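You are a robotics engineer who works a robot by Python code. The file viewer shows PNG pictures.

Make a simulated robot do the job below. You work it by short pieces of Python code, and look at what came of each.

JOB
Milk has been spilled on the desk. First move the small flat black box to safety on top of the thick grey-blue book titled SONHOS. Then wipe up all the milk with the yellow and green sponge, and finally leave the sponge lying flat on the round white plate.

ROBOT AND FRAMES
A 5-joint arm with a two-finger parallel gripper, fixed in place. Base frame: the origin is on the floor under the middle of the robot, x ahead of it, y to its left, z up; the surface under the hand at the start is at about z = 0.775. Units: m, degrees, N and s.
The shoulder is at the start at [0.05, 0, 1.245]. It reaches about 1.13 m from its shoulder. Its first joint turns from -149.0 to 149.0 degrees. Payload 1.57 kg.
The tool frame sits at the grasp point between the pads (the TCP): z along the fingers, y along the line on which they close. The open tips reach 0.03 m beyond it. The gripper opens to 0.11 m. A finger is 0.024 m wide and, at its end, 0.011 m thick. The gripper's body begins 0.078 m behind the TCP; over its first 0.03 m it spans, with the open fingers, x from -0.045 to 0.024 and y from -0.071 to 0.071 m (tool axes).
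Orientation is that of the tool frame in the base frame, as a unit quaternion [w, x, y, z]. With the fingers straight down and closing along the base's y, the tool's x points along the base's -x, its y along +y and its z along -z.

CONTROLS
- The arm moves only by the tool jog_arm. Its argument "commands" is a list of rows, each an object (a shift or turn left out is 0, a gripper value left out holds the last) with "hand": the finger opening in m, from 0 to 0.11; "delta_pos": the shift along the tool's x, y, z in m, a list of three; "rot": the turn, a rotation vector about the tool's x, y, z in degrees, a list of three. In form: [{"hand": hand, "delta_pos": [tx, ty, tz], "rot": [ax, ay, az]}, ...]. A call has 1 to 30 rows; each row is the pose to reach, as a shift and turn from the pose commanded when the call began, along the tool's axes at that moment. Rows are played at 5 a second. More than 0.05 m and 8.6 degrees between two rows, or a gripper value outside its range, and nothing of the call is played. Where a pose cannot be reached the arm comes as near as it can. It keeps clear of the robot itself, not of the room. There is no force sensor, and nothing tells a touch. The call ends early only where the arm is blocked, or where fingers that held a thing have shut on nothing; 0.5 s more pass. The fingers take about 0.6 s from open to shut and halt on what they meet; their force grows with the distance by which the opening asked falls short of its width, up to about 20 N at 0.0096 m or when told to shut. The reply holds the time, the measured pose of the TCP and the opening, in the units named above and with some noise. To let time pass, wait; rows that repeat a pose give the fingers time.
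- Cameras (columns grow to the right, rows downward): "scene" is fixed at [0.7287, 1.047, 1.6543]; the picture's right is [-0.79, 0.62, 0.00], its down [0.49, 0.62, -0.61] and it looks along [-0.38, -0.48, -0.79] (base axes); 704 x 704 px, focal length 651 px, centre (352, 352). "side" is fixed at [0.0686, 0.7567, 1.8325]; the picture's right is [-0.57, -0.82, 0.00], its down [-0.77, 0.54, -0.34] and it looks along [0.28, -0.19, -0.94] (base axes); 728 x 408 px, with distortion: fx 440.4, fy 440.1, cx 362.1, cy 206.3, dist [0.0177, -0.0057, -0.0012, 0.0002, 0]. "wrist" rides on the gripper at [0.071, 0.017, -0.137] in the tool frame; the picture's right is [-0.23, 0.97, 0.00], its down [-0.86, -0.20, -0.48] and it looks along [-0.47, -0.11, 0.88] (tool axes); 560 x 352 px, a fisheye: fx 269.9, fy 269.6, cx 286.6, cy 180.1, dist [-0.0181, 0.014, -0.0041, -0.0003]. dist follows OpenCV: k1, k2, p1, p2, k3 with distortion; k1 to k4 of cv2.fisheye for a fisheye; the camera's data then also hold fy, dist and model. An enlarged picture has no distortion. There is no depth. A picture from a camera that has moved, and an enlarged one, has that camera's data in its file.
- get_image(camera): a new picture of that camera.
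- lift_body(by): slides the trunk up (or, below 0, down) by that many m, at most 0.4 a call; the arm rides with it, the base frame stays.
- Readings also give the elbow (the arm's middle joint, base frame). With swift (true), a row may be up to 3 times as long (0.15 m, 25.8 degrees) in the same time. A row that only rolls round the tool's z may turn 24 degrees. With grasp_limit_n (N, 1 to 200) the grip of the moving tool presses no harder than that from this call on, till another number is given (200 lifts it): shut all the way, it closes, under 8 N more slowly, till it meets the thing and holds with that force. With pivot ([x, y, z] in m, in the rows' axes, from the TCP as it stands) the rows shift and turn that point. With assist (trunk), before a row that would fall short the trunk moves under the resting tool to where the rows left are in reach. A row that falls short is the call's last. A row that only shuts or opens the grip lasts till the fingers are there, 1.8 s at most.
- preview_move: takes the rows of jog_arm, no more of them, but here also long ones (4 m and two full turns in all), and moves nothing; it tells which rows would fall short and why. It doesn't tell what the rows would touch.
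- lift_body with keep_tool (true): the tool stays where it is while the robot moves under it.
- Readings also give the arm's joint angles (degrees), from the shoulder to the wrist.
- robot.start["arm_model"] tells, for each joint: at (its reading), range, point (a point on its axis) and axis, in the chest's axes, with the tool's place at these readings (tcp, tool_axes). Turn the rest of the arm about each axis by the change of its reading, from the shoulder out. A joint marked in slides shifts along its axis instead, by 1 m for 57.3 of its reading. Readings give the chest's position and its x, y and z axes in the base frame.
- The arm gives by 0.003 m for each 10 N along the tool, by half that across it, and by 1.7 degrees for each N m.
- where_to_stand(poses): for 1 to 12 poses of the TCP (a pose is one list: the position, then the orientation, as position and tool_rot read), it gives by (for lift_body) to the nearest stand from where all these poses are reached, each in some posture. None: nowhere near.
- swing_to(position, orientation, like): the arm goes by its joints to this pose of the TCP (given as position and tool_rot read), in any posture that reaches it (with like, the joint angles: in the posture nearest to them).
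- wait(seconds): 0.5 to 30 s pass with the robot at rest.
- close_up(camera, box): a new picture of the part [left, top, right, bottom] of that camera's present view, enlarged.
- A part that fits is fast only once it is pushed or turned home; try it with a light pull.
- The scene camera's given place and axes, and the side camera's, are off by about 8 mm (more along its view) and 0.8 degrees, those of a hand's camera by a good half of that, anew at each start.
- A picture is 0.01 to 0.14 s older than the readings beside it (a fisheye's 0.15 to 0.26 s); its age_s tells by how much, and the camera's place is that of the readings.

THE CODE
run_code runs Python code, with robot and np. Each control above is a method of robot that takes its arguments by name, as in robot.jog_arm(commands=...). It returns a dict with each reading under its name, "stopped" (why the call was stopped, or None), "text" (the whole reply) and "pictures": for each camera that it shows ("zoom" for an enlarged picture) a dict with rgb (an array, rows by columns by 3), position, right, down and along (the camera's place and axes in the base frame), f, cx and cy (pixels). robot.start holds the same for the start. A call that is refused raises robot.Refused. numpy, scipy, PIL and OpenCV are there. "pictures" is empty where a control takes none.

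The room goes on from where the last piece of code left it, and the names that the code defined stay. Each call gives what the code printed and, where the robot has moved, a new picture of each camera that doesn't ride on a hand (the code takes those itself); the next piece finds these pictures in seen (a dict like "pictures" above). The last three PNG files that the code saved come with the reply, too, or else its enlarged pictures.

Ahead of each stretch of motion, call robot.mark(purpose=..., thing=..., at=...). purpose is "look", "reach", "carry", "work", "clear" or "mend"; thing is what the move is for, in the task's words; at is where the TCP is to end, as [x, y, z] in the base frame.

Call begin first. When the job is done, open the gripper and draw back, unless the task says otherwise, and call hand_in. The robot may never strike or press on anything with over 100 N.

Request:
begin()

```text
The code runs in /workdir/runs/start0.
time_s: 0.0
position: [0.4683, 0.3587, 1.0077]
tool_rot: [0.0, 0.0, 1.0, 0.0]
width: 0.1101
joint angles: [-40.6, 0.0, 0.0, 1.8, 0.0, -90.0, 40.6]
elbow: [0.3915, 0.2948, 1.2432]
trunk travel left (down, up): [-0.74, 0.23]
chest position: [-0.0011, 0.0002, 1.2447]
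chest axes: [[1.0, 0.0, 0.0], [0.0, 1.0, 0.0], [0.0, 0.0, 1.0]]
at 0 s; pictures: scene, side
```

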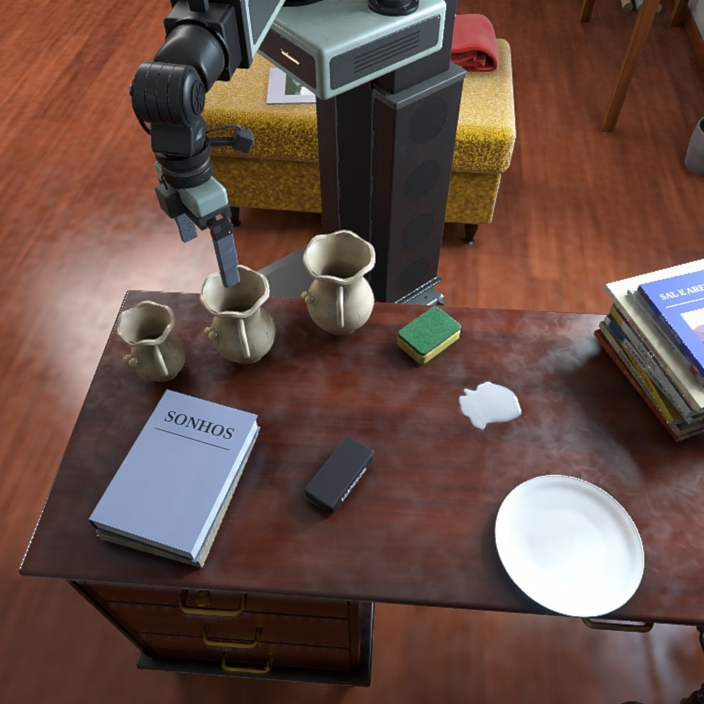

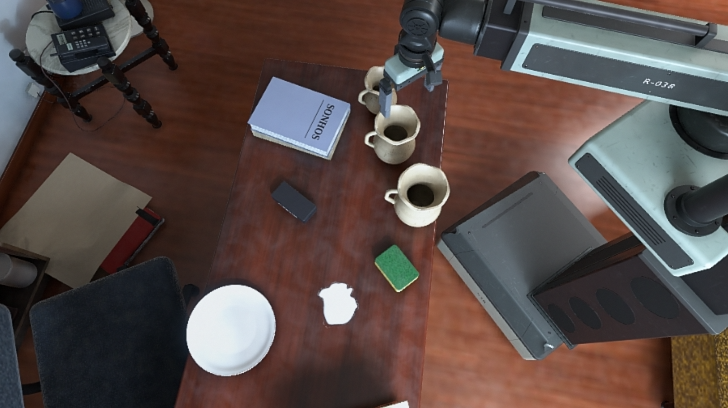

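```python
import json
s=robot.start
for k,v in s.items():
    if k!='pictures': print(k, v)
for k,v in s['pictures'].items():
    print(k,{a:b for a,b in v.items() if a!='rgb'})
from PIL import Image
r=robot.get_image(camera='wrist')
print(r['text'])
print({a:b for a,b in r['pictures']['wrist'].items() if a!='rgb'})
Image.fromarray(r['pictures']['wrist']['rgb']).save('w0.png')
```

```text
stopped None
text time_s: 0.0
position: [0.4683, 0.3587, 1.0077]
tool_rot: [0.0, 0.0, 1.0, 0.0]
width: 0.1101
joint angles: [-40.6, 0.0, 0.0, 1.8, 0.0, -90.0, 40.6]
elbow: [0.3915, 0.2948, 1.2432]
trunk travel left (down, up): [-0.74, 0.23]
chest position: [-0.0011, 0.0002, 1.2447]
chest axes: [[1.0, 0.0, 0.0], [0.0, 1.0, 0.0], [0.0, 0.0, 1.0]]
time_s 0.0
position [0.4683, 0.3587, 1.0077]
tool_rot [0.0, 0.0, 1.0, 0.0]
width 0.1101
joint angles [-40.6, 0.0, 0.0, 1.8, 0.0, -90.0, 40.6]
elbow [0.3915, 0.2948, 1.2432]
trunk travel left (down, up) [-0.74, 0.23]
chest position [-0.0011, 0.0002, 1.2447]
chest axes [[1.0, 0.0, 0.0], [0.0, 1.0, 0.0], [0.0, 0.0, 1.0]]
arm_model {'at': [-40.6, 0.01, 0.0, 1.76, 0.0, -90.0, 40.59], 'range': [[-147.0, 147.0], [0.0, 0.0], [0.0, 0.0], [0.0, 22.0], [-164.0, 164.0], [-115.0, 115.0], [-172.0, 172.0]], 'point': [[0.05, -0.0001, -0.1098], [0.05, -0.0001, 0.0002], [0.3537, 0.2602, 0.0002], [0.3923, 0.2933, 0.0002], [0.3923, 0.2933, 0.0002], [0.4682, 0.3584, 0.0002], [0.4682, 0.3584, -0.0648]], 'axis': [[0.0, 0.0, -1.0], [0.0, 0.0, 0.0], [0.0, 0.0, 0.0], [0.7593, 0.6507, 0.0], [0.7593, 0.6507, 0.0], [0.6507, -0.7593, 0.0], [0.0, 0.0, -1.0]], 'slides': [False, False, False, True, False, False, False], 'tcp': [0.4682, 0.3584, -0.2378], 'tool_axes': [[-1.0, -0.0001, 0.0], [-0.0001, 1.0, 0.0], [0.0, 0.0, -1.0]]}
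scene {'position': array([0.7287, 1.047 , 1.6543]), 'right': array([-0.7867,  0.6173,  0.    ]), 'down': array([ 0.4884,  0.6224, -0.6117]), 'along': array([-0.3776, -0.4812, -0.7911]), 'f': 651.0, 'cx': 352.0, 'cy': 352.0, 'age_s': 0.11}
wrist {'position': array([0.3957, 0.3759, 1.1424]), 'right': array([ 0.228 ,  0.9737, -0.0013]), 'down': array([ 0.8554, -0.1996,  0.4779]), 'along': array([ 0.4651, -0.1101, -0.8784]), 'f': 269.9, 'cx': 286.6, 'cy': 180.1, 'fy': 269.6, 'dist': array([-0.0181,  0.014 , -0.0041, -0.0003]), 'model': 'fisheye', 'age_s': 0.199}
side {'position': array([0.0686, 0.7567, 1.8325]), 'right': array([-0.5687, -0.8226,  0.    ]), 'down': array([-0.7747,  0.5356, -0.3362]), 'along': array([ 0.2765, -0.1912, -0.9418]), 'f': 440.4, 'cx': 362.1, 'cy': 206.3, 'fy': 440.1, 'dist': array([ 0.0177, -0.0057, -0.0012,  0.0002,  0.    ]), 'model': 'radial', 'age_s': 0.117}
taken
{'position': array([0.3957, 0.3759, 1.1424]), 'right': array([ 0.228 ,  0.9737, -0.0013]), 'down': array([ 0.8554, -0.1996,  0.4779]), 'along': array([ 0.4651, -0.1101, -0.8784]), 'f': 269.9, 'cx': 286.6, 'cy': 180.1, 'fy': 269.6, 'dist': array([-0.0181,  0.014 , -0.0041, -0.0003]), 'model': 'fisheye', 'age_s': 0.199}
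at 0 s; pictures: w0.png
```

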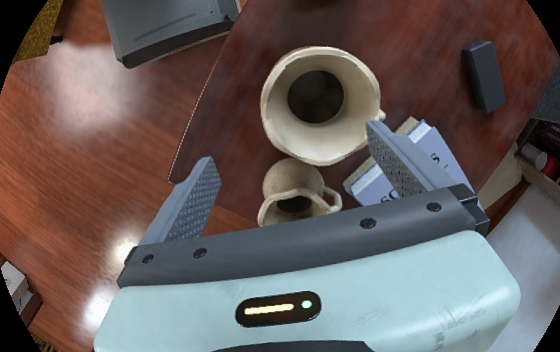

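```python
import cv2
from scipy.spatial.transform import Rotation as R
Z={}
def zoom(name,cam,box):
    r=robot.close_up(camera=cam,box=box)
    p=r['pictures']['zoom']; Z[name]=p
    Image.fromarray(p['rgb']).save(name+'.png')
    print(name,p['rgb'].shape,{a:b for a,b in p.items() if a!='rgb'})
    return p
def ray(p,u,v):
    fx=p['f']; fy=p.get('fy',fx)
    K=np.array([[fx,0,p['cx']],[0,fy,p['cy']],[0,0,1.]])
    pt=np.array([[[u,v]]],float)
    m=p.get('model')
    if m=='fisheye': x,y=cv2.fisheye.undistortPoints(pt,K,np.array(p['dist'],float))[0,0]
    elif m=='radial': x,y=cv2.undistortPoints(pt,K,np.array(p['dist'],float))[0,0]
    else: x,y=(u-p['cx'])/fx,(v-p['cy'])/fy
    d=x*np.array(p['right'])+y*np.array(p['down'])+np.array(p['along'])
    return np.array(p['position'],float),d/np.linalg.norm(d)
def onz(p,u,v,z):
    o,d=ray(p,u,v); return o+d*(z-o[2])/d[2]
def tri(*obs):
    A=np.zeros((3,3));b=np.zeros(3);rs=[]
    for p,u,v in obs:
        o,d=ray(p,u,v); M=np.eye(3)-np.outer(d,d); A+=M;b+=M@o; rs.append((o,M))
    x=np.linalg.solve(A,b)
    return x,[round(float(np.linalg.norm(M@(x-o))),4) for o,M in rs]
def proj(p,X):
    X=np.atleast_2d(np.array(X,float))-np.array(p['position'])
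    c=np.stack([X@np.array(p['right']),X@np.array(p['down']),X@np.array(p['along'])],1)
    fx=p['f']; fy=p.get('fy',fx)
    K=np.array([[fx,0,p['cx']],[0,fy,p['cy']],[0,0,1.]])
    m=p.get('model')
    if m=='fisheye': return cv2.fisheye.projectPoints(c[None],np.zeros(3),np.zeros(3),K,np.array(p['dist'],float))[0][0]
    return cv2.projectPoints(c,np.zeros(3),np.zeros(3),K,np.array(p['dist'],float) if m=='radial' else np.zeros(5))[0][:,0]
np.set_printoptions(precision=4,suppress=True)
zoom('box_sc','scene',[280,415,400,535])
zoom('box_si','side',[254,160,334,240])
```

```text
box_sc (704, 704, 3) {'position': array([0.7287, 1.047 , 1.6543]), 'right': array([-0.7867,  0.6173,  0.    ]), 'down': array([ 0.4884,  0.6224, -0.6117]), 'along': array([-0.3776, -0.4812, -0.7911]), 'f': 3819.4, 'cx': 422.4, 'cy': -369.6, 'age_s': 0.11}
box_si (409, 728, 3) {'position': array([0.0686, 0.7567, 1.8325]), 'right': array([-0.5687, -0.8226,  0.    ]), 'down': array([-0.7747,  0.5356, -0.3362]), 'along': array([ 0.2765, -0.1912, -0.9418]), 'f': 2249.3, 'cx': 711.5, 'cy': 236.2, 'age_s': 0.117}
at 0 s; pictures: box_sc.png, box_si.png
```

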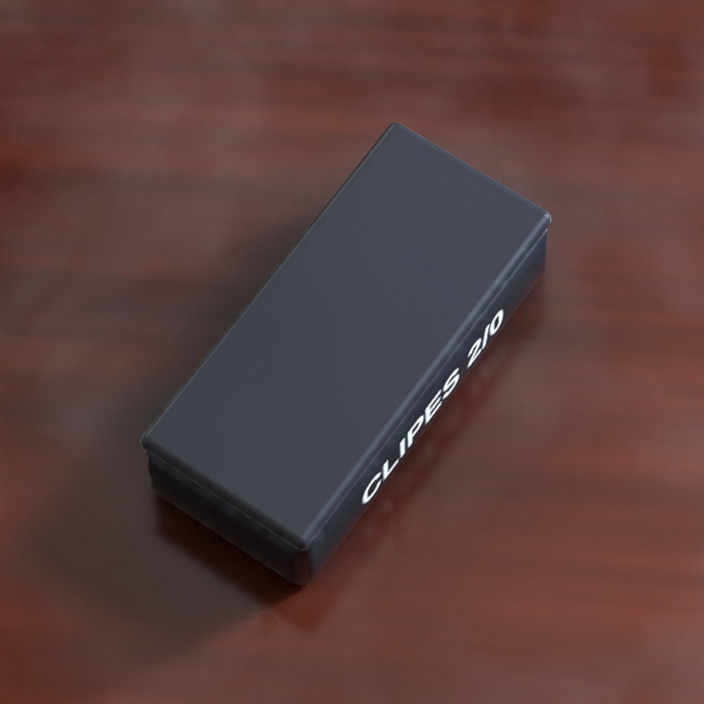

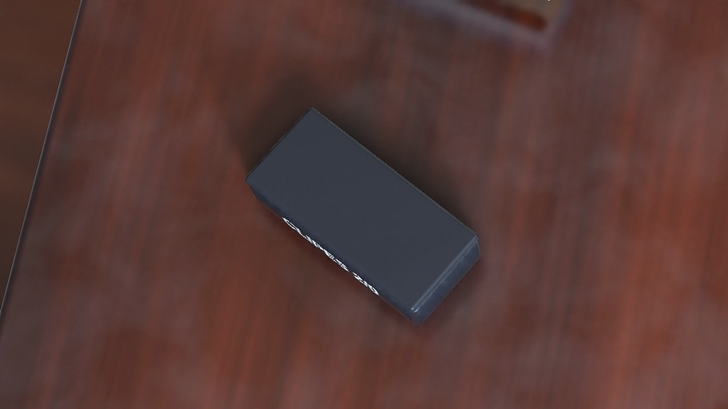

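```python
zoom('book_sc','scene',[75,380,275,580])
zoom('book_si','side',[235,55,365,185])
```

```text
book_sc (704, 704, 3) {'position': array([0.7287, 1.047 , 1.6543]), 'right': array([-0.7867,  0.6173,  0.    ]), 'down': array([ 0.4884,  0.6224, -0.6117]), 'along': array([-0.3776, -0.4812, -0.7911]), 'f': 2291.6, 'cx': 975.0, 'cy': -98.6, 'age_s': 0.11}
book_si (409, 728, 3) {'position': array([0.0686, 0.7567, 1.8325]), 'right': array([-0.5687, -0.8226,  0.    ]), 'down': array([-0.7747,  0.5356, -0.3362]), 'along': array([ 0.2765, -0.1912, -0.9418]), 'f': 1387.9, 'cx': 559.3, 'cy': 475.5, 'age_s': 0.117}
at 0 s; pictures: book_sc.png, book_si.png
```

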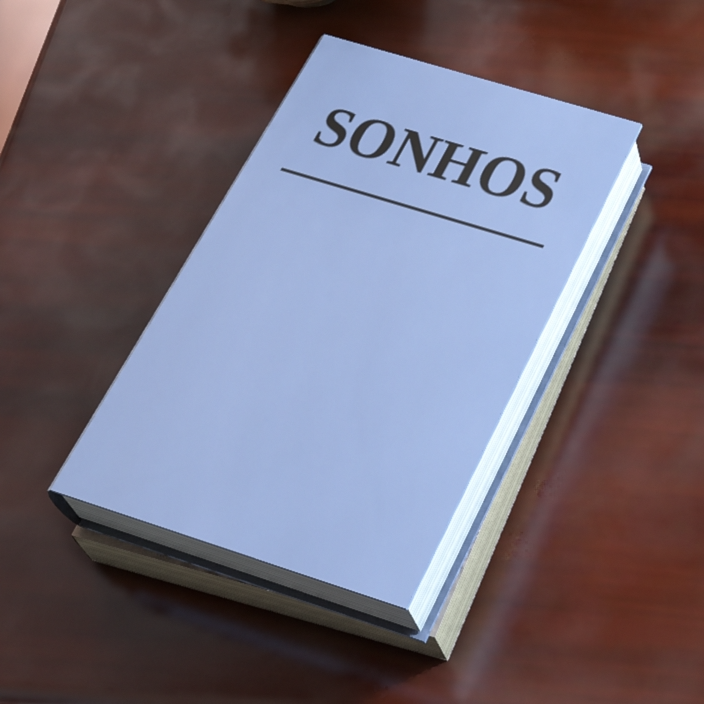

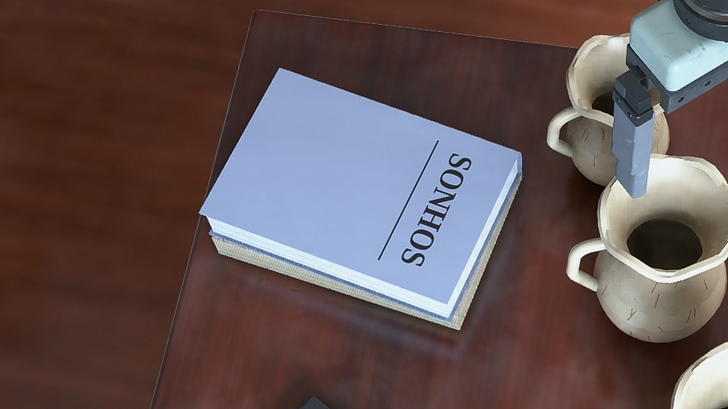

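```python
zoom('sp_sc','scene',[385,295,535,445])
zoom('sp_si','side',[305,225,430,350])
```

```text
sp_sc (704, 704, 3) {'position': array([0.7287, 1.047 , 1.6543]), 'right': array([-0.7867,  0.6173,  0.    ]), 'down': array([ 0.4884,  0.6224, -0.6117]), 'along': array([-0.3776, -0.4812, -0.7911]), 'f': 3055.5, 'cx': -154.9, 'cy': 267.5, 'age_s': 0.11}
sp_si (409, 728, 3) {'position': array([0.0686, 0.7567, 1.8325]), 'right': array([-0.5687, -0.8226,  0.    ]), 'down': array([-0.7747,  0.5356, -0.3362]), 'along': array([ 0.2765, -0.1912, -0.9418]), 'f': 1440.0, 'cx': 346.2, 'cy': -61.3, 'age_s': 0.117}
at 0 s; pictures: sp_sc.png, sp_si.png
```

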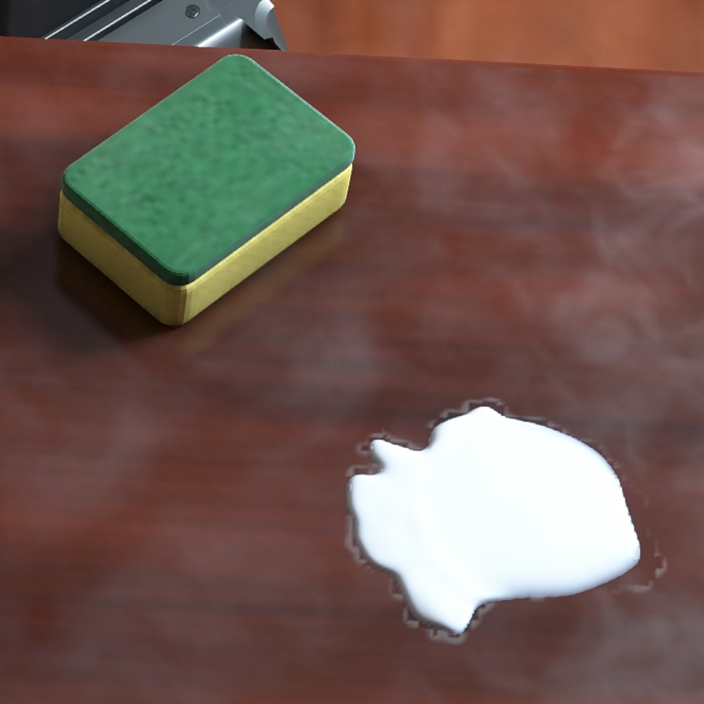

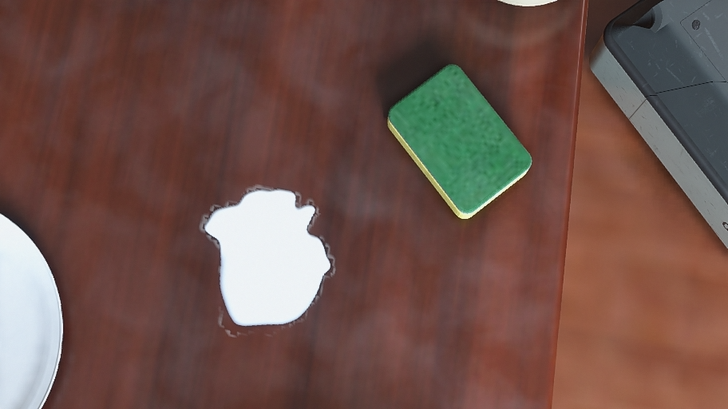

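```python
zoom('pl_sc','scene',[480,455,660,635])
zoom('pl_si','side',[170,270,290,390])
```

```text
pl_sc (704, 704, 3) {'position': array([0.7287, 1.047 , 1.6543]), 'right': array([-0.7867,  0.6173,  0.    ]), 'down': array([ 0.4884,  0.6224, -0.6117]), 'along': array([-0.3776, -0.4812, -0.7911]), 'f': 2546.3, 'cx': -500.6, 'cy': -402.8, 'age_s': 0.11}
pl_si (409, 728, 3) {'position': array([0.0686, 0.7567, 1.8325]), 'right': array([-0.5687, -0.8226,  0.    ]), 'down': array([-0.7747,  0.5356, -0.3362]), 'along': array([ 0.2765, -0.1912, -0.9418]), 'f': 1501.0, 'cx': 812.9, 'cy': -217.0, 'age_s': 0.117}
at 0 s; pictures: pl_sc.png, pl_si.png
```

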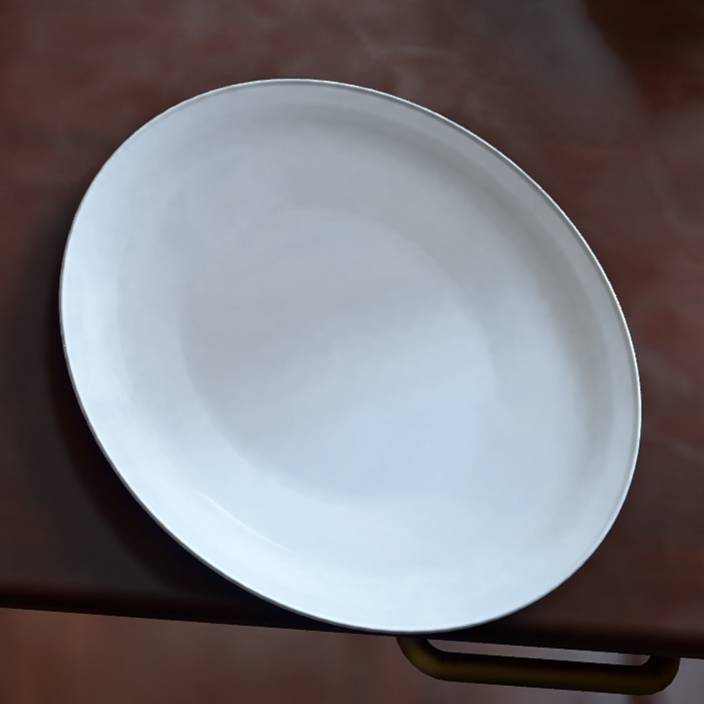

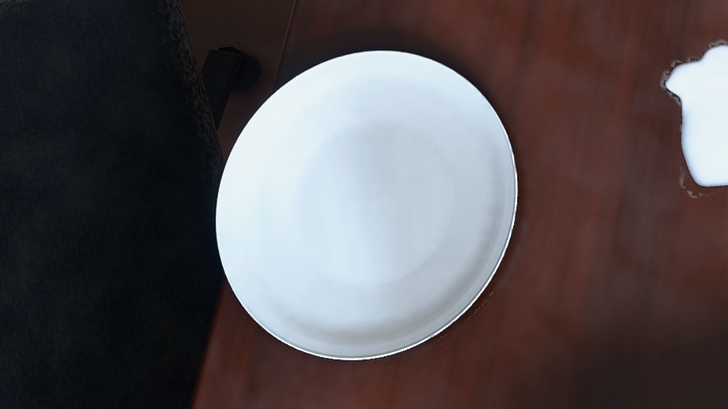

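```python
pairs={
'box_a':(('box_sc',394,122),('box_si',478,235)),
'box_b':(('box_sc',552,216),('box_si',413,311)),
'box_c':(('box_sc',303,547),('box_si',245,180)),
'box_d':(('box_sc',140,439),('box_si',312,107)),
'bk_tl':(('book_sc',324,35),('book_si',521,152)),
'bk_tr':(('book_sc',642,124),('book_si',448,305)),
'bk_br':(('book_sc',408,610),('book_si',199,212)),
'bk_bl':(('book_sc',48,490),('book_si',280,68)),
'ln_l':(('book_sc',281,169),('book_si',438,140.5)),
'ln_r':(('book_sc',544,246),('book_si',379,260)),
'bk_bot':(('book_sc',448,660),('book_si',219,253)),
'milk1':(('sp_sc',458,633),('sp_si',205,229)),
'milk2':(('sp_sc',376,440),('sp_si',313,207)),
'milk3':(('sp_sc',485,408),('sp_si',329,266)),
'milk4':(('sp_sc',638,555),('sp_si',237,324)),
'sp_a':(('sp_sc',237,55),('sp_si',531,161)),
'sp_b':(('sp_sc',354,150),('sp_si',465,213)),
'sp_c':(('sp_sc',180,274),('sp_si',389,112)),
'sp_d':(('sp_sc',63,178),('sp_si',453,65)),
}
for k,(a,b) in pairs.items():
    print(k,*tri((Z[a[0]],a[1],a[2]),(Z[b[0]],b[1],b[2])))
zoom('g_sc','scene',[135,160,275,300])
zoom('g_si','side',[350,40,480,125])
```

```text
box_a [0.4306 0.6468 0.809 ] [0.0061, 0.0061]
box_b [0.4161 0.6929 0.809 ] [0.0058, 0.0058]
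box_c [0.5187 0.7249 0.8099] [0.0062, 0.0062]
box_d [0.5329 0.6783 0.8098] [0.0064, 0.0064]
bk_tl [0.6075 0.426  0.8382] [0.0078, 0.0078]
bk_tr [0.5244 0.5519 0.8405] [0.0064, 0.0064]
bk_br [0.7058 0.6744 0.8448] [0.0081, 0.0081]
bk_bl [0.7892 0.5487 0.8411] [0.0082, 0.0082]
ln_l [0.6541 0.4773 0.8412] [0.0077, 0.0077]
ln_r [0.5878 0.5766 0.8425] [0.0071, 0.0071]
bk_bot [0.7013 0.6743 0.7844] [0.0076, 0.0076]
milk1 [0.2497 0.758  0.7836] [0.0043, 0.0043]
milk2 [0.218  0.6856 0.7851] [0.0049, 0.0049]
milk3 [0.1773 0.6991 0.7831] [0.0043, 0.0043]
milk4 [0.1812 0.7748 0.7849] [0.0037, 0.0037]
sp_a [0.1528 0.5409 0.8112] [0.0046, 0.0046]
sp_b [0.1502 0.6008 0.8105] [0.004, 0.004]
sp_c [0.2389 0.6044 0.813 ] [0.005, 0.005]
sp_d [0.2413 0.5452 0.8108] [0.0048, 0.0048]
g_sc (704, 704, 3) {'position': array([0.7287, 1.047 , 1.6543]), 'right': array([-0.7867,  0.6173,  0.    ]), 'down': array([ 0.4884,  0.6224, -0.6117]), 'along': array([-0.3776, -0.4812, -0.7911]), 'f': 3273.8, 'cx': 1091.2, 'cy': 965.5, 'age_s': 0.11}
g_si (409, 728, 3) {'position': array([0.0686, 0.7567, 1.8325]), 'right': array([-0.5687, -0.8226,  0.    ]), 'down': array([-0.7747,  0.5356, -0.3362]), 'along': array([ 0.2765, -0.1912, -0.9418]), 'f': 2124.9, 'cx': 109.3, 'cy': 799.7, 'age_s': 0.117}
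at 0 s; pictures: g_sc.png, g_si.png
```

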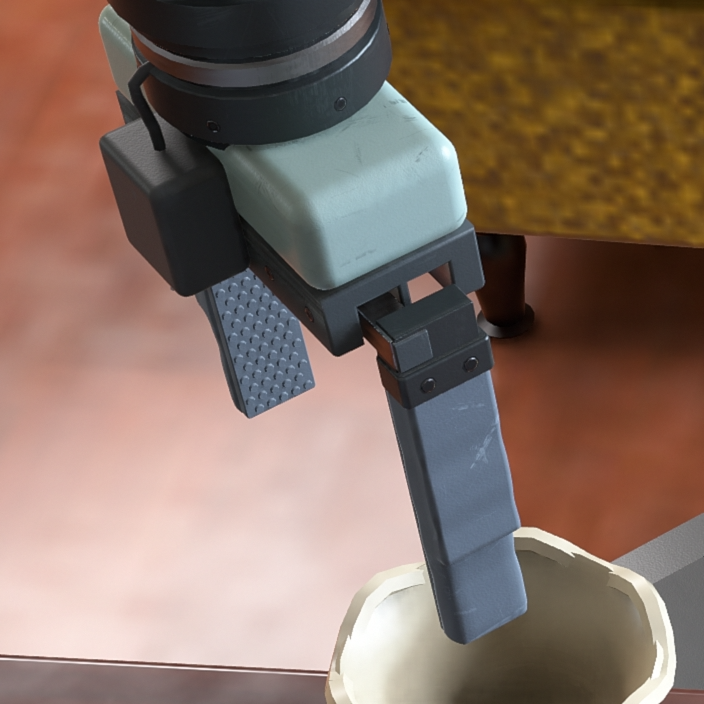

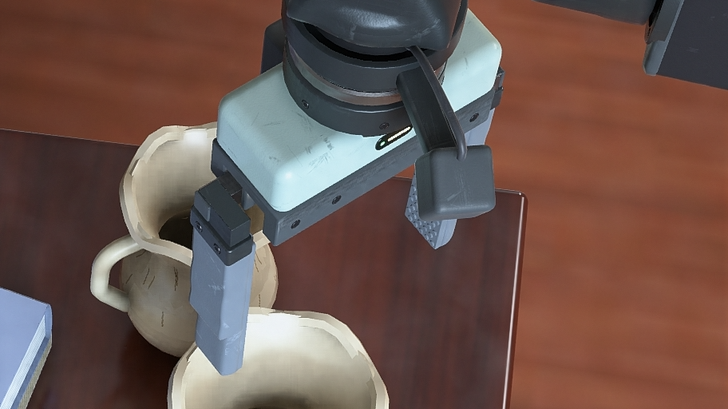

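```python
W0=r['pictures']['wrist']; Z['w0']=W0
T=np.array([0.4683,0.3587,1.0077])
for nm in ['g_sc','g_si','w0']:
    print(nm)
    for dy in [-0.066,-0.055,0.055,0.066]:
        for dx in [-0.012,0.012]:
            print(dx,dy,proj(Z[nm],T+[dx,dy,-0.03])[0])
zoom('w_box','wrist',[420,20,540,130])
zoom('w_book','wrist',[330,100,480,220])
zoom('w_f','wrist',[150,120,270,220])
```

```text
g_sc
-0.012 -0.066 [269.2806 348.5993]
0.012 -0.066 [199.4632 381.6464]
-0.012 -0.055 [287.2357 367.8285]
0.012 -0.055 [217.2086 401.2296]
-0.012 0.055 [477.874  571.9961]
0.012 0.055 [405.7276 609.2719]
-0.012 0.066 [498.1218 593.6808]
0.012 0.066 [425.7617 631.3807]
g_si
-0.012 -0.066 [451.5061 244.6053]
0.012 -0.066 [420.4689 209.0513]
-0.012 -0.055 [432.9774 255.9698]
0.012 -0.055 [401.9975 220.2665]
-0.012 0.055 [243.3066 372.3036]
0.012 0.055 [212.9433 335.0534]
-0.012 0.066 [223.8897 384.2128]
0.012 0.066 [193.5927 346.8024]
w0
-0.012 -0.066 [191.7183 165.5736]
0.012 -0.066 [203.6105 193.9323]
-0.012 -0.055 [205.4156 162.1407]
0.012 -0.055 [216.901  191.1574]
-0.012 0.055 [364.4487 127.4531]
0.012 0.055 [368.2065 159.9947]
-0.012 0.066 [380.0821 124.5512]
0.012 0.066 [383.022  156.9857]
w_box (560, 560, 3) {'position': array([0.3957, 0.3759, 1.1424]), 'right': array([ 0.228 ,  0.9737, -0.0013]), 'down': array([ 0.8554, -0.1996,  0.4779]), 'along': array([ 0.4651, -0.1101, -0.8784]), 'f': 288.9, 'cx': -59.7, 'cy': 619.4, 'age_s': 0.199}
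w_book (560, 560, 3) {'position': array([0.3957, 0.3759, 1.1424]), 'right': array([ 0.228 ,  0.9737, -0.0013]), 'down': array([ 0.8554, -0.1996,  0.4779]), 'along': array([ 0.4651, -0.1101, -0.8784]), 'f': 743.7, 'cx': -121.2, 'cy': 352.9, 'age_s': 0.199}
w_f (560, 560, 3) {'position': array([0.3957, 0.3759, 1.1424]), 'right': array([ 0.228 ,  0.9737, -0.0013]), 'down': array([ 0.8554, -0.1996,  0.4779]), 'along': array([ 0.4651, -0.1101, -0.8784]), 'f': 1104.8, 'cx': 627.7, 'cy': 327.2, 'age_s': 0.199}
at 0 s; pictures: w_box.png, w_book.png, w_f.png
```

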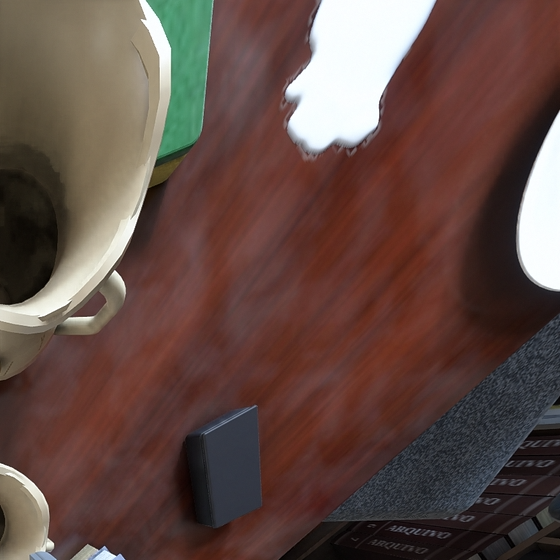

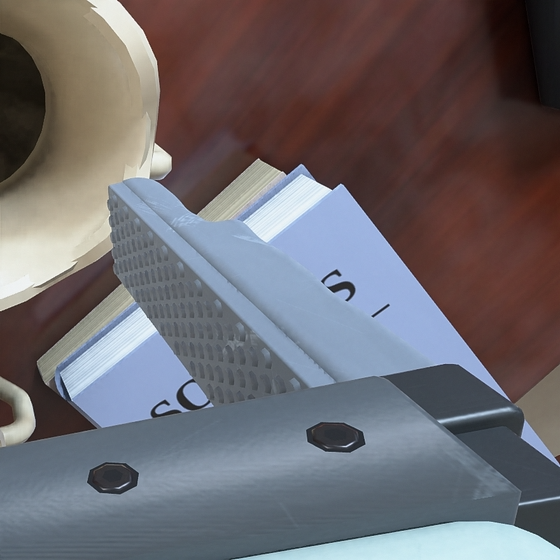

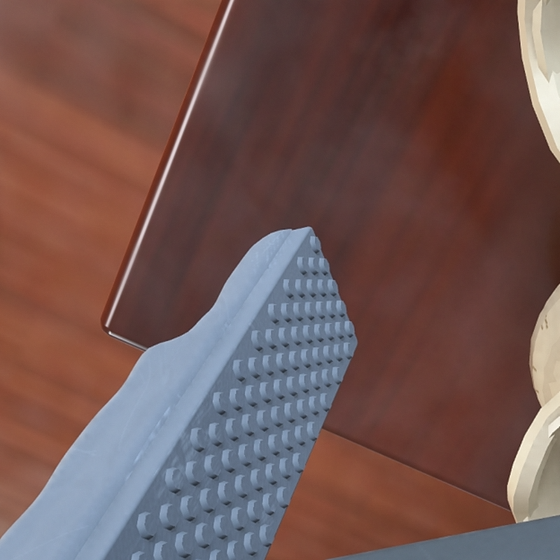

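```python
zoom('c1_sc','scene',[100,270,220,390])
zoom('c2_sc','scene',[0,510,120,630])
zoom('jug_sc','scene',[190,215,390,375])
```

```text
c1_sc (704, 704, 3) {'position': array([0.7287, 1.047 , 1.6543]), 'right': array([-0.7867,  0.6173,  0.    ]), 'down': array([ 0.4884,  0.6224, -0.6117]), 'along': array([-0.3776, -0.4812, -0.7911]), 'f': 3819.4, 'cx': 1478.4, 'cy': 481.1, 'age_s': 0.11}
c2_sc (704, 704, 3) {'position': array([0.7287, 1.047 , 1.6543]), 'right': array([-0.7867,  0.6173,  0.    ]), 'down': array([ 0.4884,  0.6224, -0.6117]), 'along': array([-0.3776, -0.4812, -0.7911]), 'f': 3819.4, 'cx': 2065.1, 'cy': -926.9, 'age_s': 0.11}
jug_sc (704, 704, 3) {'position': array([0.7287, 1.047 , 1.6543]), 'right': array([-0.7867,  0.6173,  0.    ]), 'down': array([ 0.4884,  0.6224, -0.6117]), 'along': array([-0.3776, -0.4812, -0.7911]), 'f': 2291.6, 'cx': 570.2, 'cy': 552.6, 'age_s': 0.11}
at 0 s; pictures: c1_sc.png, c2_sc.png, jug_sc.png
```

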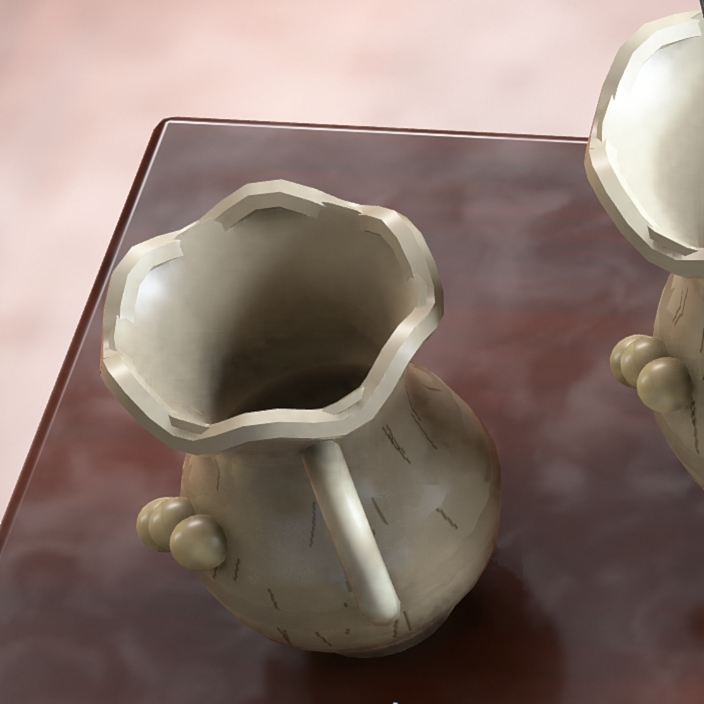

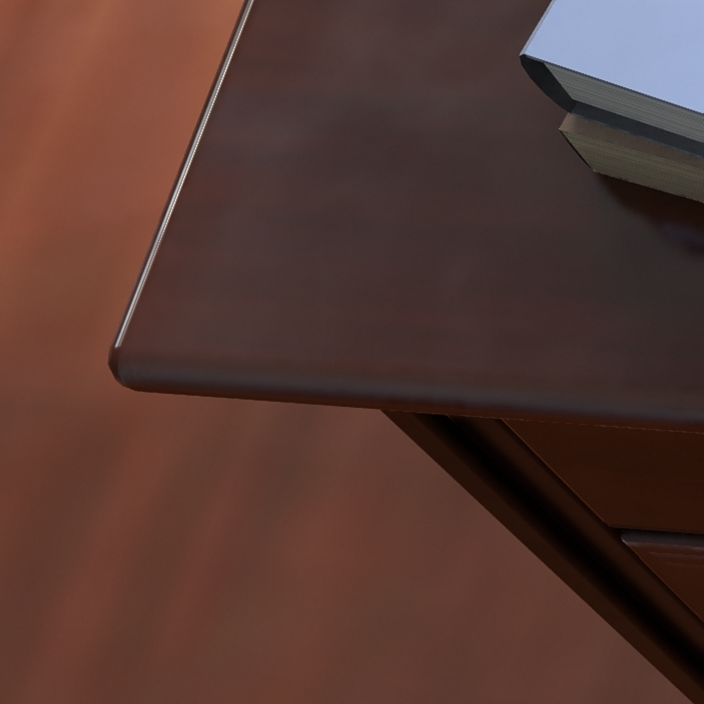

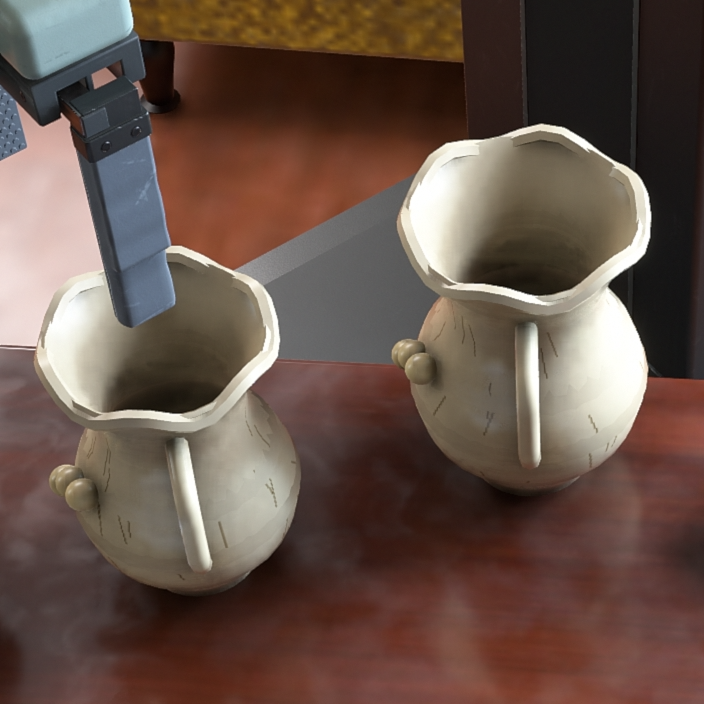

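```python
from scipy.optimize import least_squares
OBS=[] # (point, image, u, v, sigma_m)
for k,(a,b) in pairs.items():
    sg=0.002 if k.startswith(('milk','sp_')) else (0.001 if k.startswith('box') else 0.0006)
    OBS+= [(k,*a,sg),(k,*b,sg)]
KNOWN={'f1':T+[-.012,-.055,-.03],'f2':T+[.012,-.055,-.03],'f3':T+[-.012,.055,-.03],'f4':T+[.012,.055,-.03]}
OBS+=[('f1','g_sc',315,385,.0007),('f2','g_sc',248,418,.0007),('f1','g_si',436,249,.0007),('f2','g_si',405,214,.0007),('f3','g_si',243,366,.001),('f4','g_sc',439,627,.001),
('f1','w_f',311,227,.0005),('f2','w_f',357,342,.0005),('f3','w_book',108,185,.0005),('f4','w_book',114,272,.0005),
('c1','g_si',524,194,.002),('c1','w_f',107,329,.002),('c1','c1_sc',166,121,.002),
('c2','c2_sc',118,350,.002),('c2','book_si',254,10,.002),
('bk_tr','w_book',342,184,.0006),('ln_r','w_book',386,305,.0006),
('box_a','w_box',201,434,.001),('box_b','w_box',257,405,.001),('box_c','w_box',262,505,.001),('box_d','w_box',215,528,.001)]
ONDESK=['milk1','milk2','milk3','milk4','bk_bot','c1','c2']
FLAT=[['bk_tl','bk_tr','bk_br','bk_bl','ln_l','ln_r'],['box_a','box_b','box_c','box_d']]
def camof(nm): return 0 if nm.endswith('_sc') else 1 if nm.endswith('_si') else 2
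def corr(p,c):
    Rm=np.stack([p['right'],p['down'],p['along']],1)
    q=dict(p); R2=Rm@R.from_rotvec(c[3:]).as_matrix()
    q['position']=np.array(p['position'])+Rm@c[:3]; q['right'],q['down'],q['along']=R2.T
    return q
CC=np.zeros((3,6))
def C(nm): return corr(Z[nm],CC[camof(nm)])
def BA(verbose=True):
    global CC,PT,ZD
    names=sorted({o[0] for o in OBS if o[0] not in KNOWN})
    x0=[tri(*[(C(o[1]),o[2],o[3]) for o in OBS if o[0]==n])[0] for n in names]
    loc=[]
    for o in OBS:
        p=Z[o[1]]; Rm=np.stack([p['right'],p['down'],p['along']],1); oo,d=ray(p,o[2],o[3]); loc.append((oo,Rm,np.linalg.solve(Rm,d)))
    def f(x,show=False):
        cc=x[:18].reshape(3,6); zd=x[18]; P=dict(zip(names,x[19:].reshape(-1,3))); P.update(KNOWN)
        Rs=[R.from_rotvec(c[3:]).as_matrix() for c in cc]
        res=[]
        for o,(oo,Rm,dl) in zip(OBS,loc):
            ci=camof(o[1]); d=Rm@Rs[ci]@dl; e=np.cross(P[o[0]]-oo-Rm@cc[ci][:3],d); res+=list(e/o[4])
            if show and np.linalg.norm(e)>1.5*o[4]: print('big',o,np.linalg.norm(e))
        for i in range(3):
            k=1 if i<2 else .55
            res+=list(cc[i,:3]/(np.array([.005,.005,.008])*k))+list(cc[i,3:]/(np.radians(.6)*k))
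        res.append((zd-.775)/.004)
        res+=[(P[n][2]-zd)/.002 for n in ONDESK]
        for g in FLAT:
            m=np.mean([P[n][2] for n in g]); res+=[(P[n][2]-m)/.001 for n in g]
        return np.array(res)
    sol=least_squares(f,np.r_[CC.ravel(),.775,np.ravel(x0)],loss='soft_l1',x_scale=0.005)
    f(sol.x,True)
    CC=sol.x[:18].reshape(3,6); ZD=sol.x[18]; PT=dict(zip(names,sol.x[19:].reshape(-1,3)))
    print(CC[:,:3],np.degrees(CC[:,3:]),'desk',ZD,sol.cost)
    if verbose:
        for n in names: print(n,PT[n])
BA()
zoom('jug_si','side',[350,95,470,235])
```

```text
big ('f4', 'w_book', 114, 272, 0.0005) 0.0012411331234964621
[[-0.0049 -0.0015  0.0005]
 [-0.0011  0.0007  0.0102]
 [-0.0029  0.0053 -0.0057]] [[ 0.0623 -0.326   0.5468]
 [-0.0216  0.1406 -0.2557]
 [ 0.0906  0.0856  0.0172]] desk 0.7756813618436834 13.430820702974218
bk_bl [0.7928 0.5415 0.8363]
bk_bot [0.7055 0.6663 0.7754]
bk_br [0.7097 0.6667 0.8365]
bk_tl [0.6102 0.4201 0.8361]
bk_tr [0.5273 0.5453 0.8362]
box_a [0.4329 0.6389 0.8007]
box_b [0.4188 0.6857 0.8012]
box_c [0.5214 0.7175 0.801 ]
box_d [0.5359 0.6707 0.8012]
c1 [0.5496 0.1303 0.7756]
c2 [0.9023 0.5155 0.7765]
ln_l [0.6572 0.4704 0.837 ]
ln_r [0.5911 0.5691 0.8363]
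milk1 [0.2519 0.7509 0.7754]
milk2 [0.22   0.6782 0.776 ]
milk3 [0.1795 0.6921 0.7755]
milk4 [0.183  0.7677 0.7756]
sp_a [0.1555 0.5344 0.8063]
sp_b [0.1526 0.5941 0.8046]
sp_c [0.2414 0.5976 0.807 ]
sp_d [0.2439 0.5386 0.8058]
jug_si (409, 728, 3) {'position': array([0.0686, 0.7567, 1.8325]), 'right': array([-0.5687, -0.8226,  0.    ]), 'down': array([-0.7747,  0.5356, -0.3362]), 'along': array([ 0.2765, -0.1912, -0.9418]), 'f': 1286.2, 'cx': 224.2, 'cy': 324.6, 'age_s': 0.117}
at 0 s; pictures: jug_si.png
```

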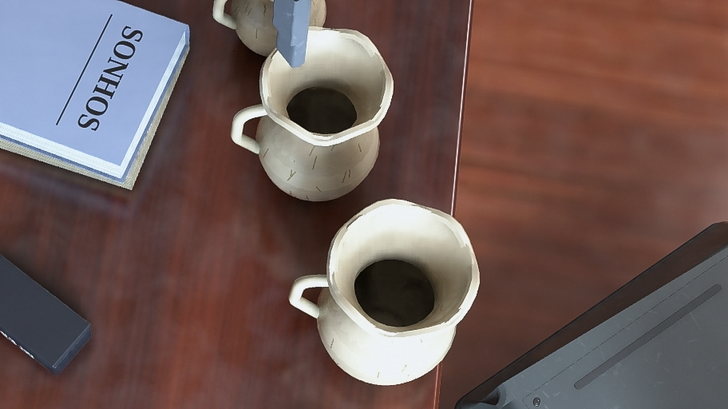

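```python
print('jug big',tri((C('jug_sc'),525,218),(C('jug_si'),403,268)))
print('jug mid',tri((C('jug_sc'),158,338),(C('jug_si'),326,86)))
# plate rim fit
def rimpts(nm,thr):
    im=Z[nm]['rgb']; m=(im[...,2]>thr).astype(np.uint8)
    cs,_=cv2.findContours(m,cv2.RETR_EXTERNAL,cv2.CHAIN_APPROX_NONE); return max(cs,key=cv2.contourArea)[:,0].astype(float)
def circ(P):
    A=np.c_[2*P[:,:2],np.ones(len(P))]; s=np.linalg.lstsq(A,(P[:,:2]**2).sum(1),rcond=None)[0]; rr=np.sqrt(s[2]+s[0]**2+s[1]**2); return s[:2],rr,np.std(np.linalg.norm(P[:,:2]-s[:2],axis=1))
for z in [.785,.79,.795,.8,.805]:
    print(z,[circ(np.array([onz(C(nm),u+.5,v+.5,z) for u,v in rimpts(nm,125)[::8]])) for nm in ['pl_sc','pl_si']])
def ortho(p,c,half,z,n=800):
    xs=np.linspace(-half,half,n); X,Y=np.meshgrid(c[0]+xs,c[1]-xs)
    uv=proj(p,np.c_[X.ravel(),Y.ravel(),np.full(n*n,z)]).reshape(n,n,2).astype(np.float32)
    im=cv2.remap(np.ascontiguousarray(p['rgb']),uv[...,0],uv[...,1],cv2.INTER_LINEAR)
    return im
def grid(im,c,half,step=.05):
    im=im.copy(); n=im.shape[0]
    for g in np.arange(-1,1.5,step):
        u=int((g-c[0]+half)/(2*half)*n); v=int((c[1]+half-g)/(2*half)*n)
        if 0<=u<n: cv2.line(im,(u,0),(u,n),(0,255,255),1); cv2.putText(im,'%.2f'%g,(u+2,12),0,.4,(255,255,0))
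        if 0<=v<n: cv2.line(im,(0,v),(n,v),(0,255,255),1); cv2.putText(im,'%.2f'%g,(2,v-2),0,.4,(255,255,0))
    return im
Z['s0_sc']=s['pictures']['scene'];Z['s0_si']=s['pictures']['side']
Image.fromarray(grid(ortho(C('s0_si'),(.3,.65),.55,.7757),(.3,.65),.55,.1)).save('o1.png')
Image.fromarray(grid(ortho(C('sp_si'),(.2,.66),.16,.7757),(.2,.66),.16)).save('o2.png')
zoom('spg_sc','scene',[385,290,475,380])
def quat(yaw): # yaw of hand, 0 = start pose
    q=(R.from_euler('z',yaw,degrees=True)*R.from_quat([0,1,0,0])).as_quat(); return [q[3],q[0],q[1],q[2]]
for P in [[.477,.678,.81]+quat(17.2),[.66,.543,.87]+quat(25),[.198,.566,.81]+quat(0),[.2,.73,.81]+quat(0),[.25,.98,.82]+quat(0)]:
    print(robot.where_to_stand(poses=[[float(a) for a in P]])['text'])
```

```text
jug big (array([0.2911, 0.4405, 0.9376]), [0.0008, 0.0008])
jug mid (array([0.4534, 0.3914, 0.9264]), [0.0008, 0.0008])
0.785 [(array([0.2923, 0.9532]), np.float64(0.09952773523518561), np.float64(0.00033819601487853083)), (array([0.2985, 0.9559]), np.float64(0.09954547679692059), np.float64(0.00026043432302030845))]
0.79 [(array([0.2948, 0.9537]), np.float64(0.0989556320473642), np.float64(0.00033625200381702823)), (array([0.2974, 0.9549]), np.float64(0.09906581612405156), np.float64(0.0002591794181603675))]
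0.795 [(array([0.2973, 0.9542]), np.float64(0.09838352885952864), np.float64(0.0003343079927555168)), (array([0.2963, 0.954 ]), np.float64(0.09858615545119062), np.float64(0.0002579245133004205))]
0.8 [(array([0.2999, 0.9547]), np.float64(0.09781142567169743), np.float64(0.0003323639816940234)), (array([0.2952, 0.953 ]), np.float64(0.09810649477832205), np.float64(0.00025666960844048073))]
0.805 [(array([0.3024, 0.9552]), np.float64(0.09723932248386721), np.float64(0.00033041997063251786)), (array([0.2941, 0.952 ]), np.float64(0.09762683410545142), np.float64(0.00025541470358053967))]
spg_sc (704, 704, 3) {'position': array([0.7287, 1.047 , 1.6543]), 'right': array([-0.7867,  0.6173,  0.    ]), 'down': array([ 0.4884,  0.6224, -0.6117]), 'along': array([-0.3776, -0.4812, -0.7911]), 'f': 5092.5, 'cx': -258.1, 'cy': 485.0, 'age_s': 0.11}
by: None
by: None
by: None
by: None
by: None
at 0 s; pictures: scene, side, o1.png, o2.png, spg_sc.png
```

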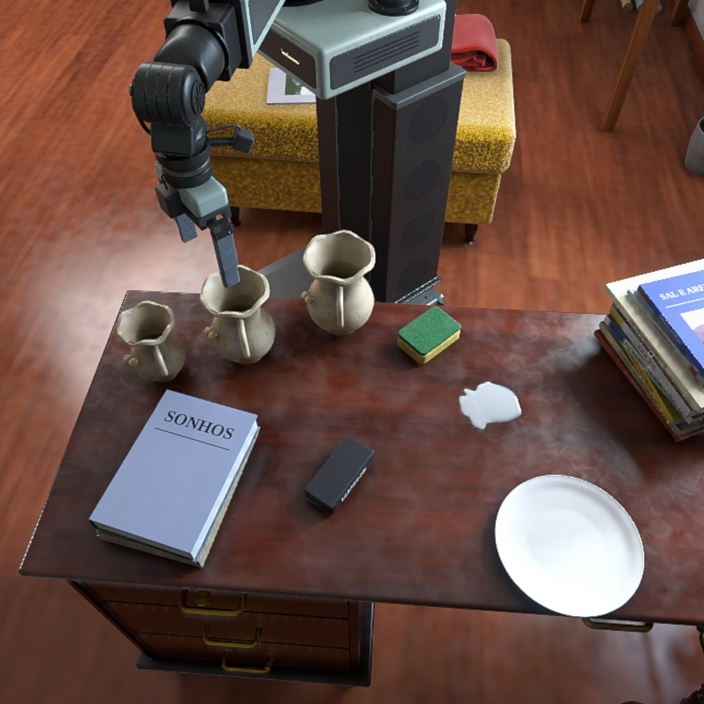

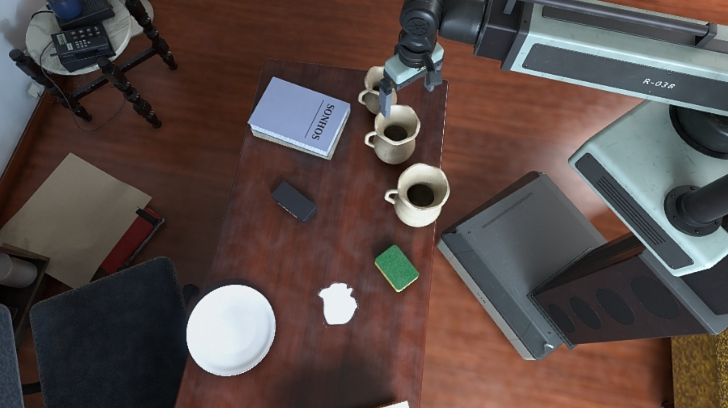

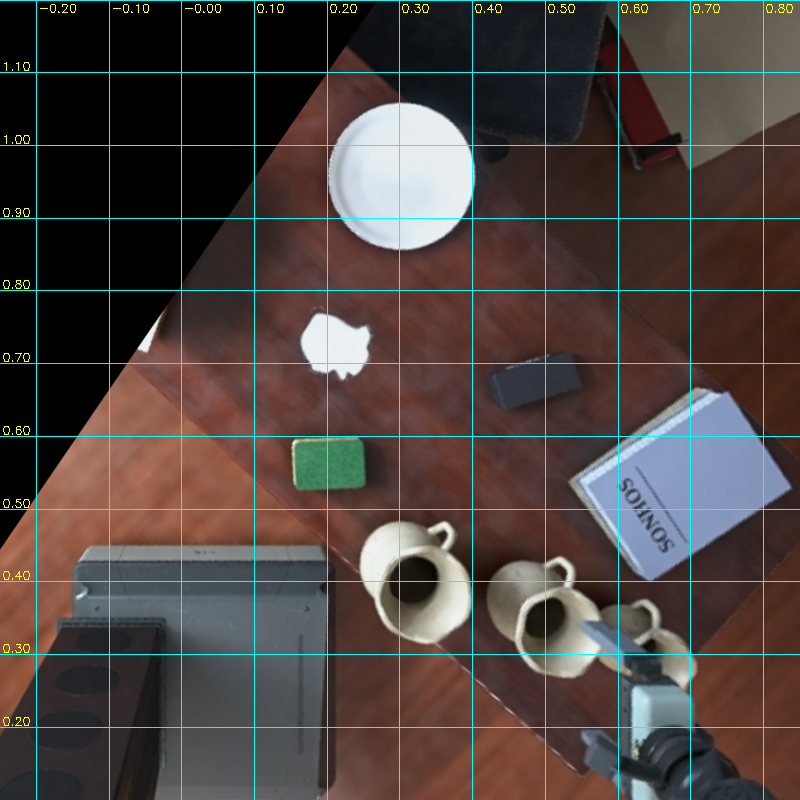

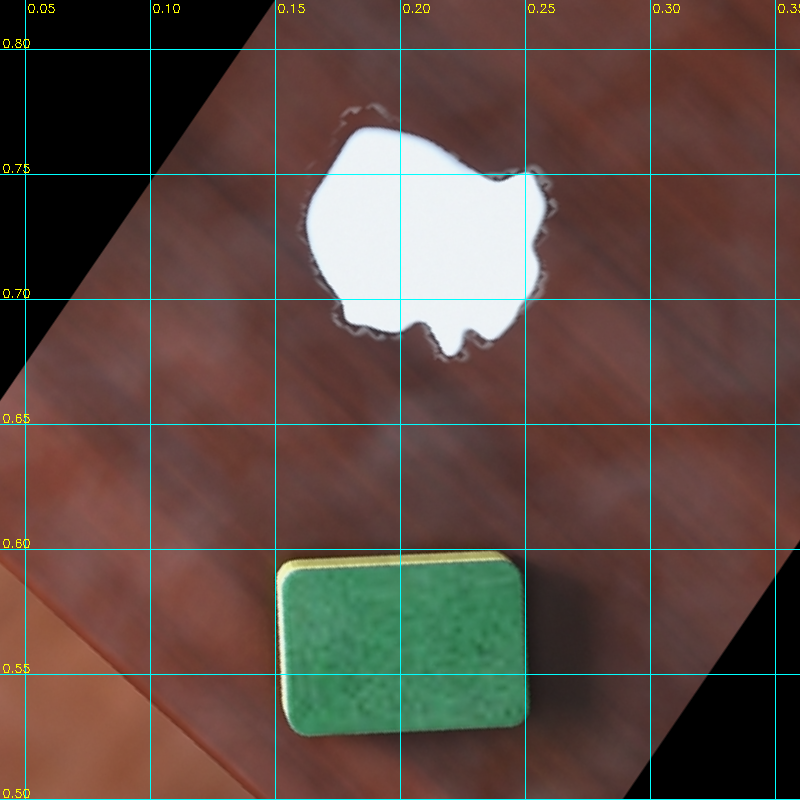

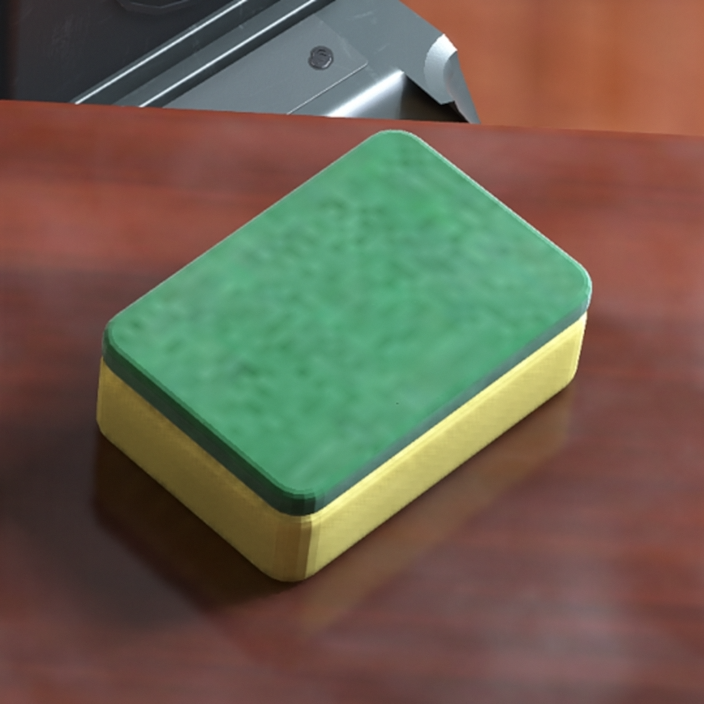

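```python
def Rt(yaw): return R.from_euler('z',yaw,degrees=True)*R.from_quat([0,1,0,0])
CUR={'p':T.copy(),'yaw':0.0,'hand':0.11}
def rows_for(ws,cur=None):
    cur=cur or CUR
    R0=Rt(cur['yaw']); out=[]
    for w in ws:
        p=np.array(w[:3]); row={'delta_pos':[float(a) for a in R0.inv().apply(p-cur['p'])],'rot':[0.,0.,float(-(w[3]-cur['yaw']))]}
        if len(w)>4: row['hand']=float(w[4])
        out.append(row)
    return out
for ws in [[(.477,.678,1.0077,17.2)],[(.477,.678,1.0077,17.2),(.477,.678,.99,17.2),(.477,.678,.97,17.2),(.477,.678,.95,17.2),(.477,.678,.9,17.2),(.477,.678,.81,17.2)],[(.297,.954,1.0077,0)],[(.198,.566,1.0077,0)]]:
    print(robot.preview_move(commands=rows_for(ws))['text']);print()
print(robot.where_to_stand(poses=[[.4683,.3587,1.0077,0,0,1,0]])['text'])
print(robot.where_to_stand(poses=[[.477,.678,1.0077,0,0,1,0]])['text'])
print(robot.where_to_stand(poses=[[.477,.678,.8077,0,0,1,0]])['text'])
```

```text
every row is in reach

would fall short: row 2, 3, 4, 5, 6 (row 2: the arm can't take that pose from this posture; short by 0.018 m and 0.0 degrees; no clear posture reaches the last pose from here; with assist the robot looks for a place from which the rows are in reach)

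would fall short: row 1 (row 1: joint 2 at its end (1 is at the shoulder); short by 0.104 m and 0.0 degrees; no clear posture reaches the last pose from here; with assist the robot looks for a place from which the rows are in reach)

every row is in reach

by: 0.0
by: 0.0
by: -0.2
at 0 s; pictures: scene, side
```

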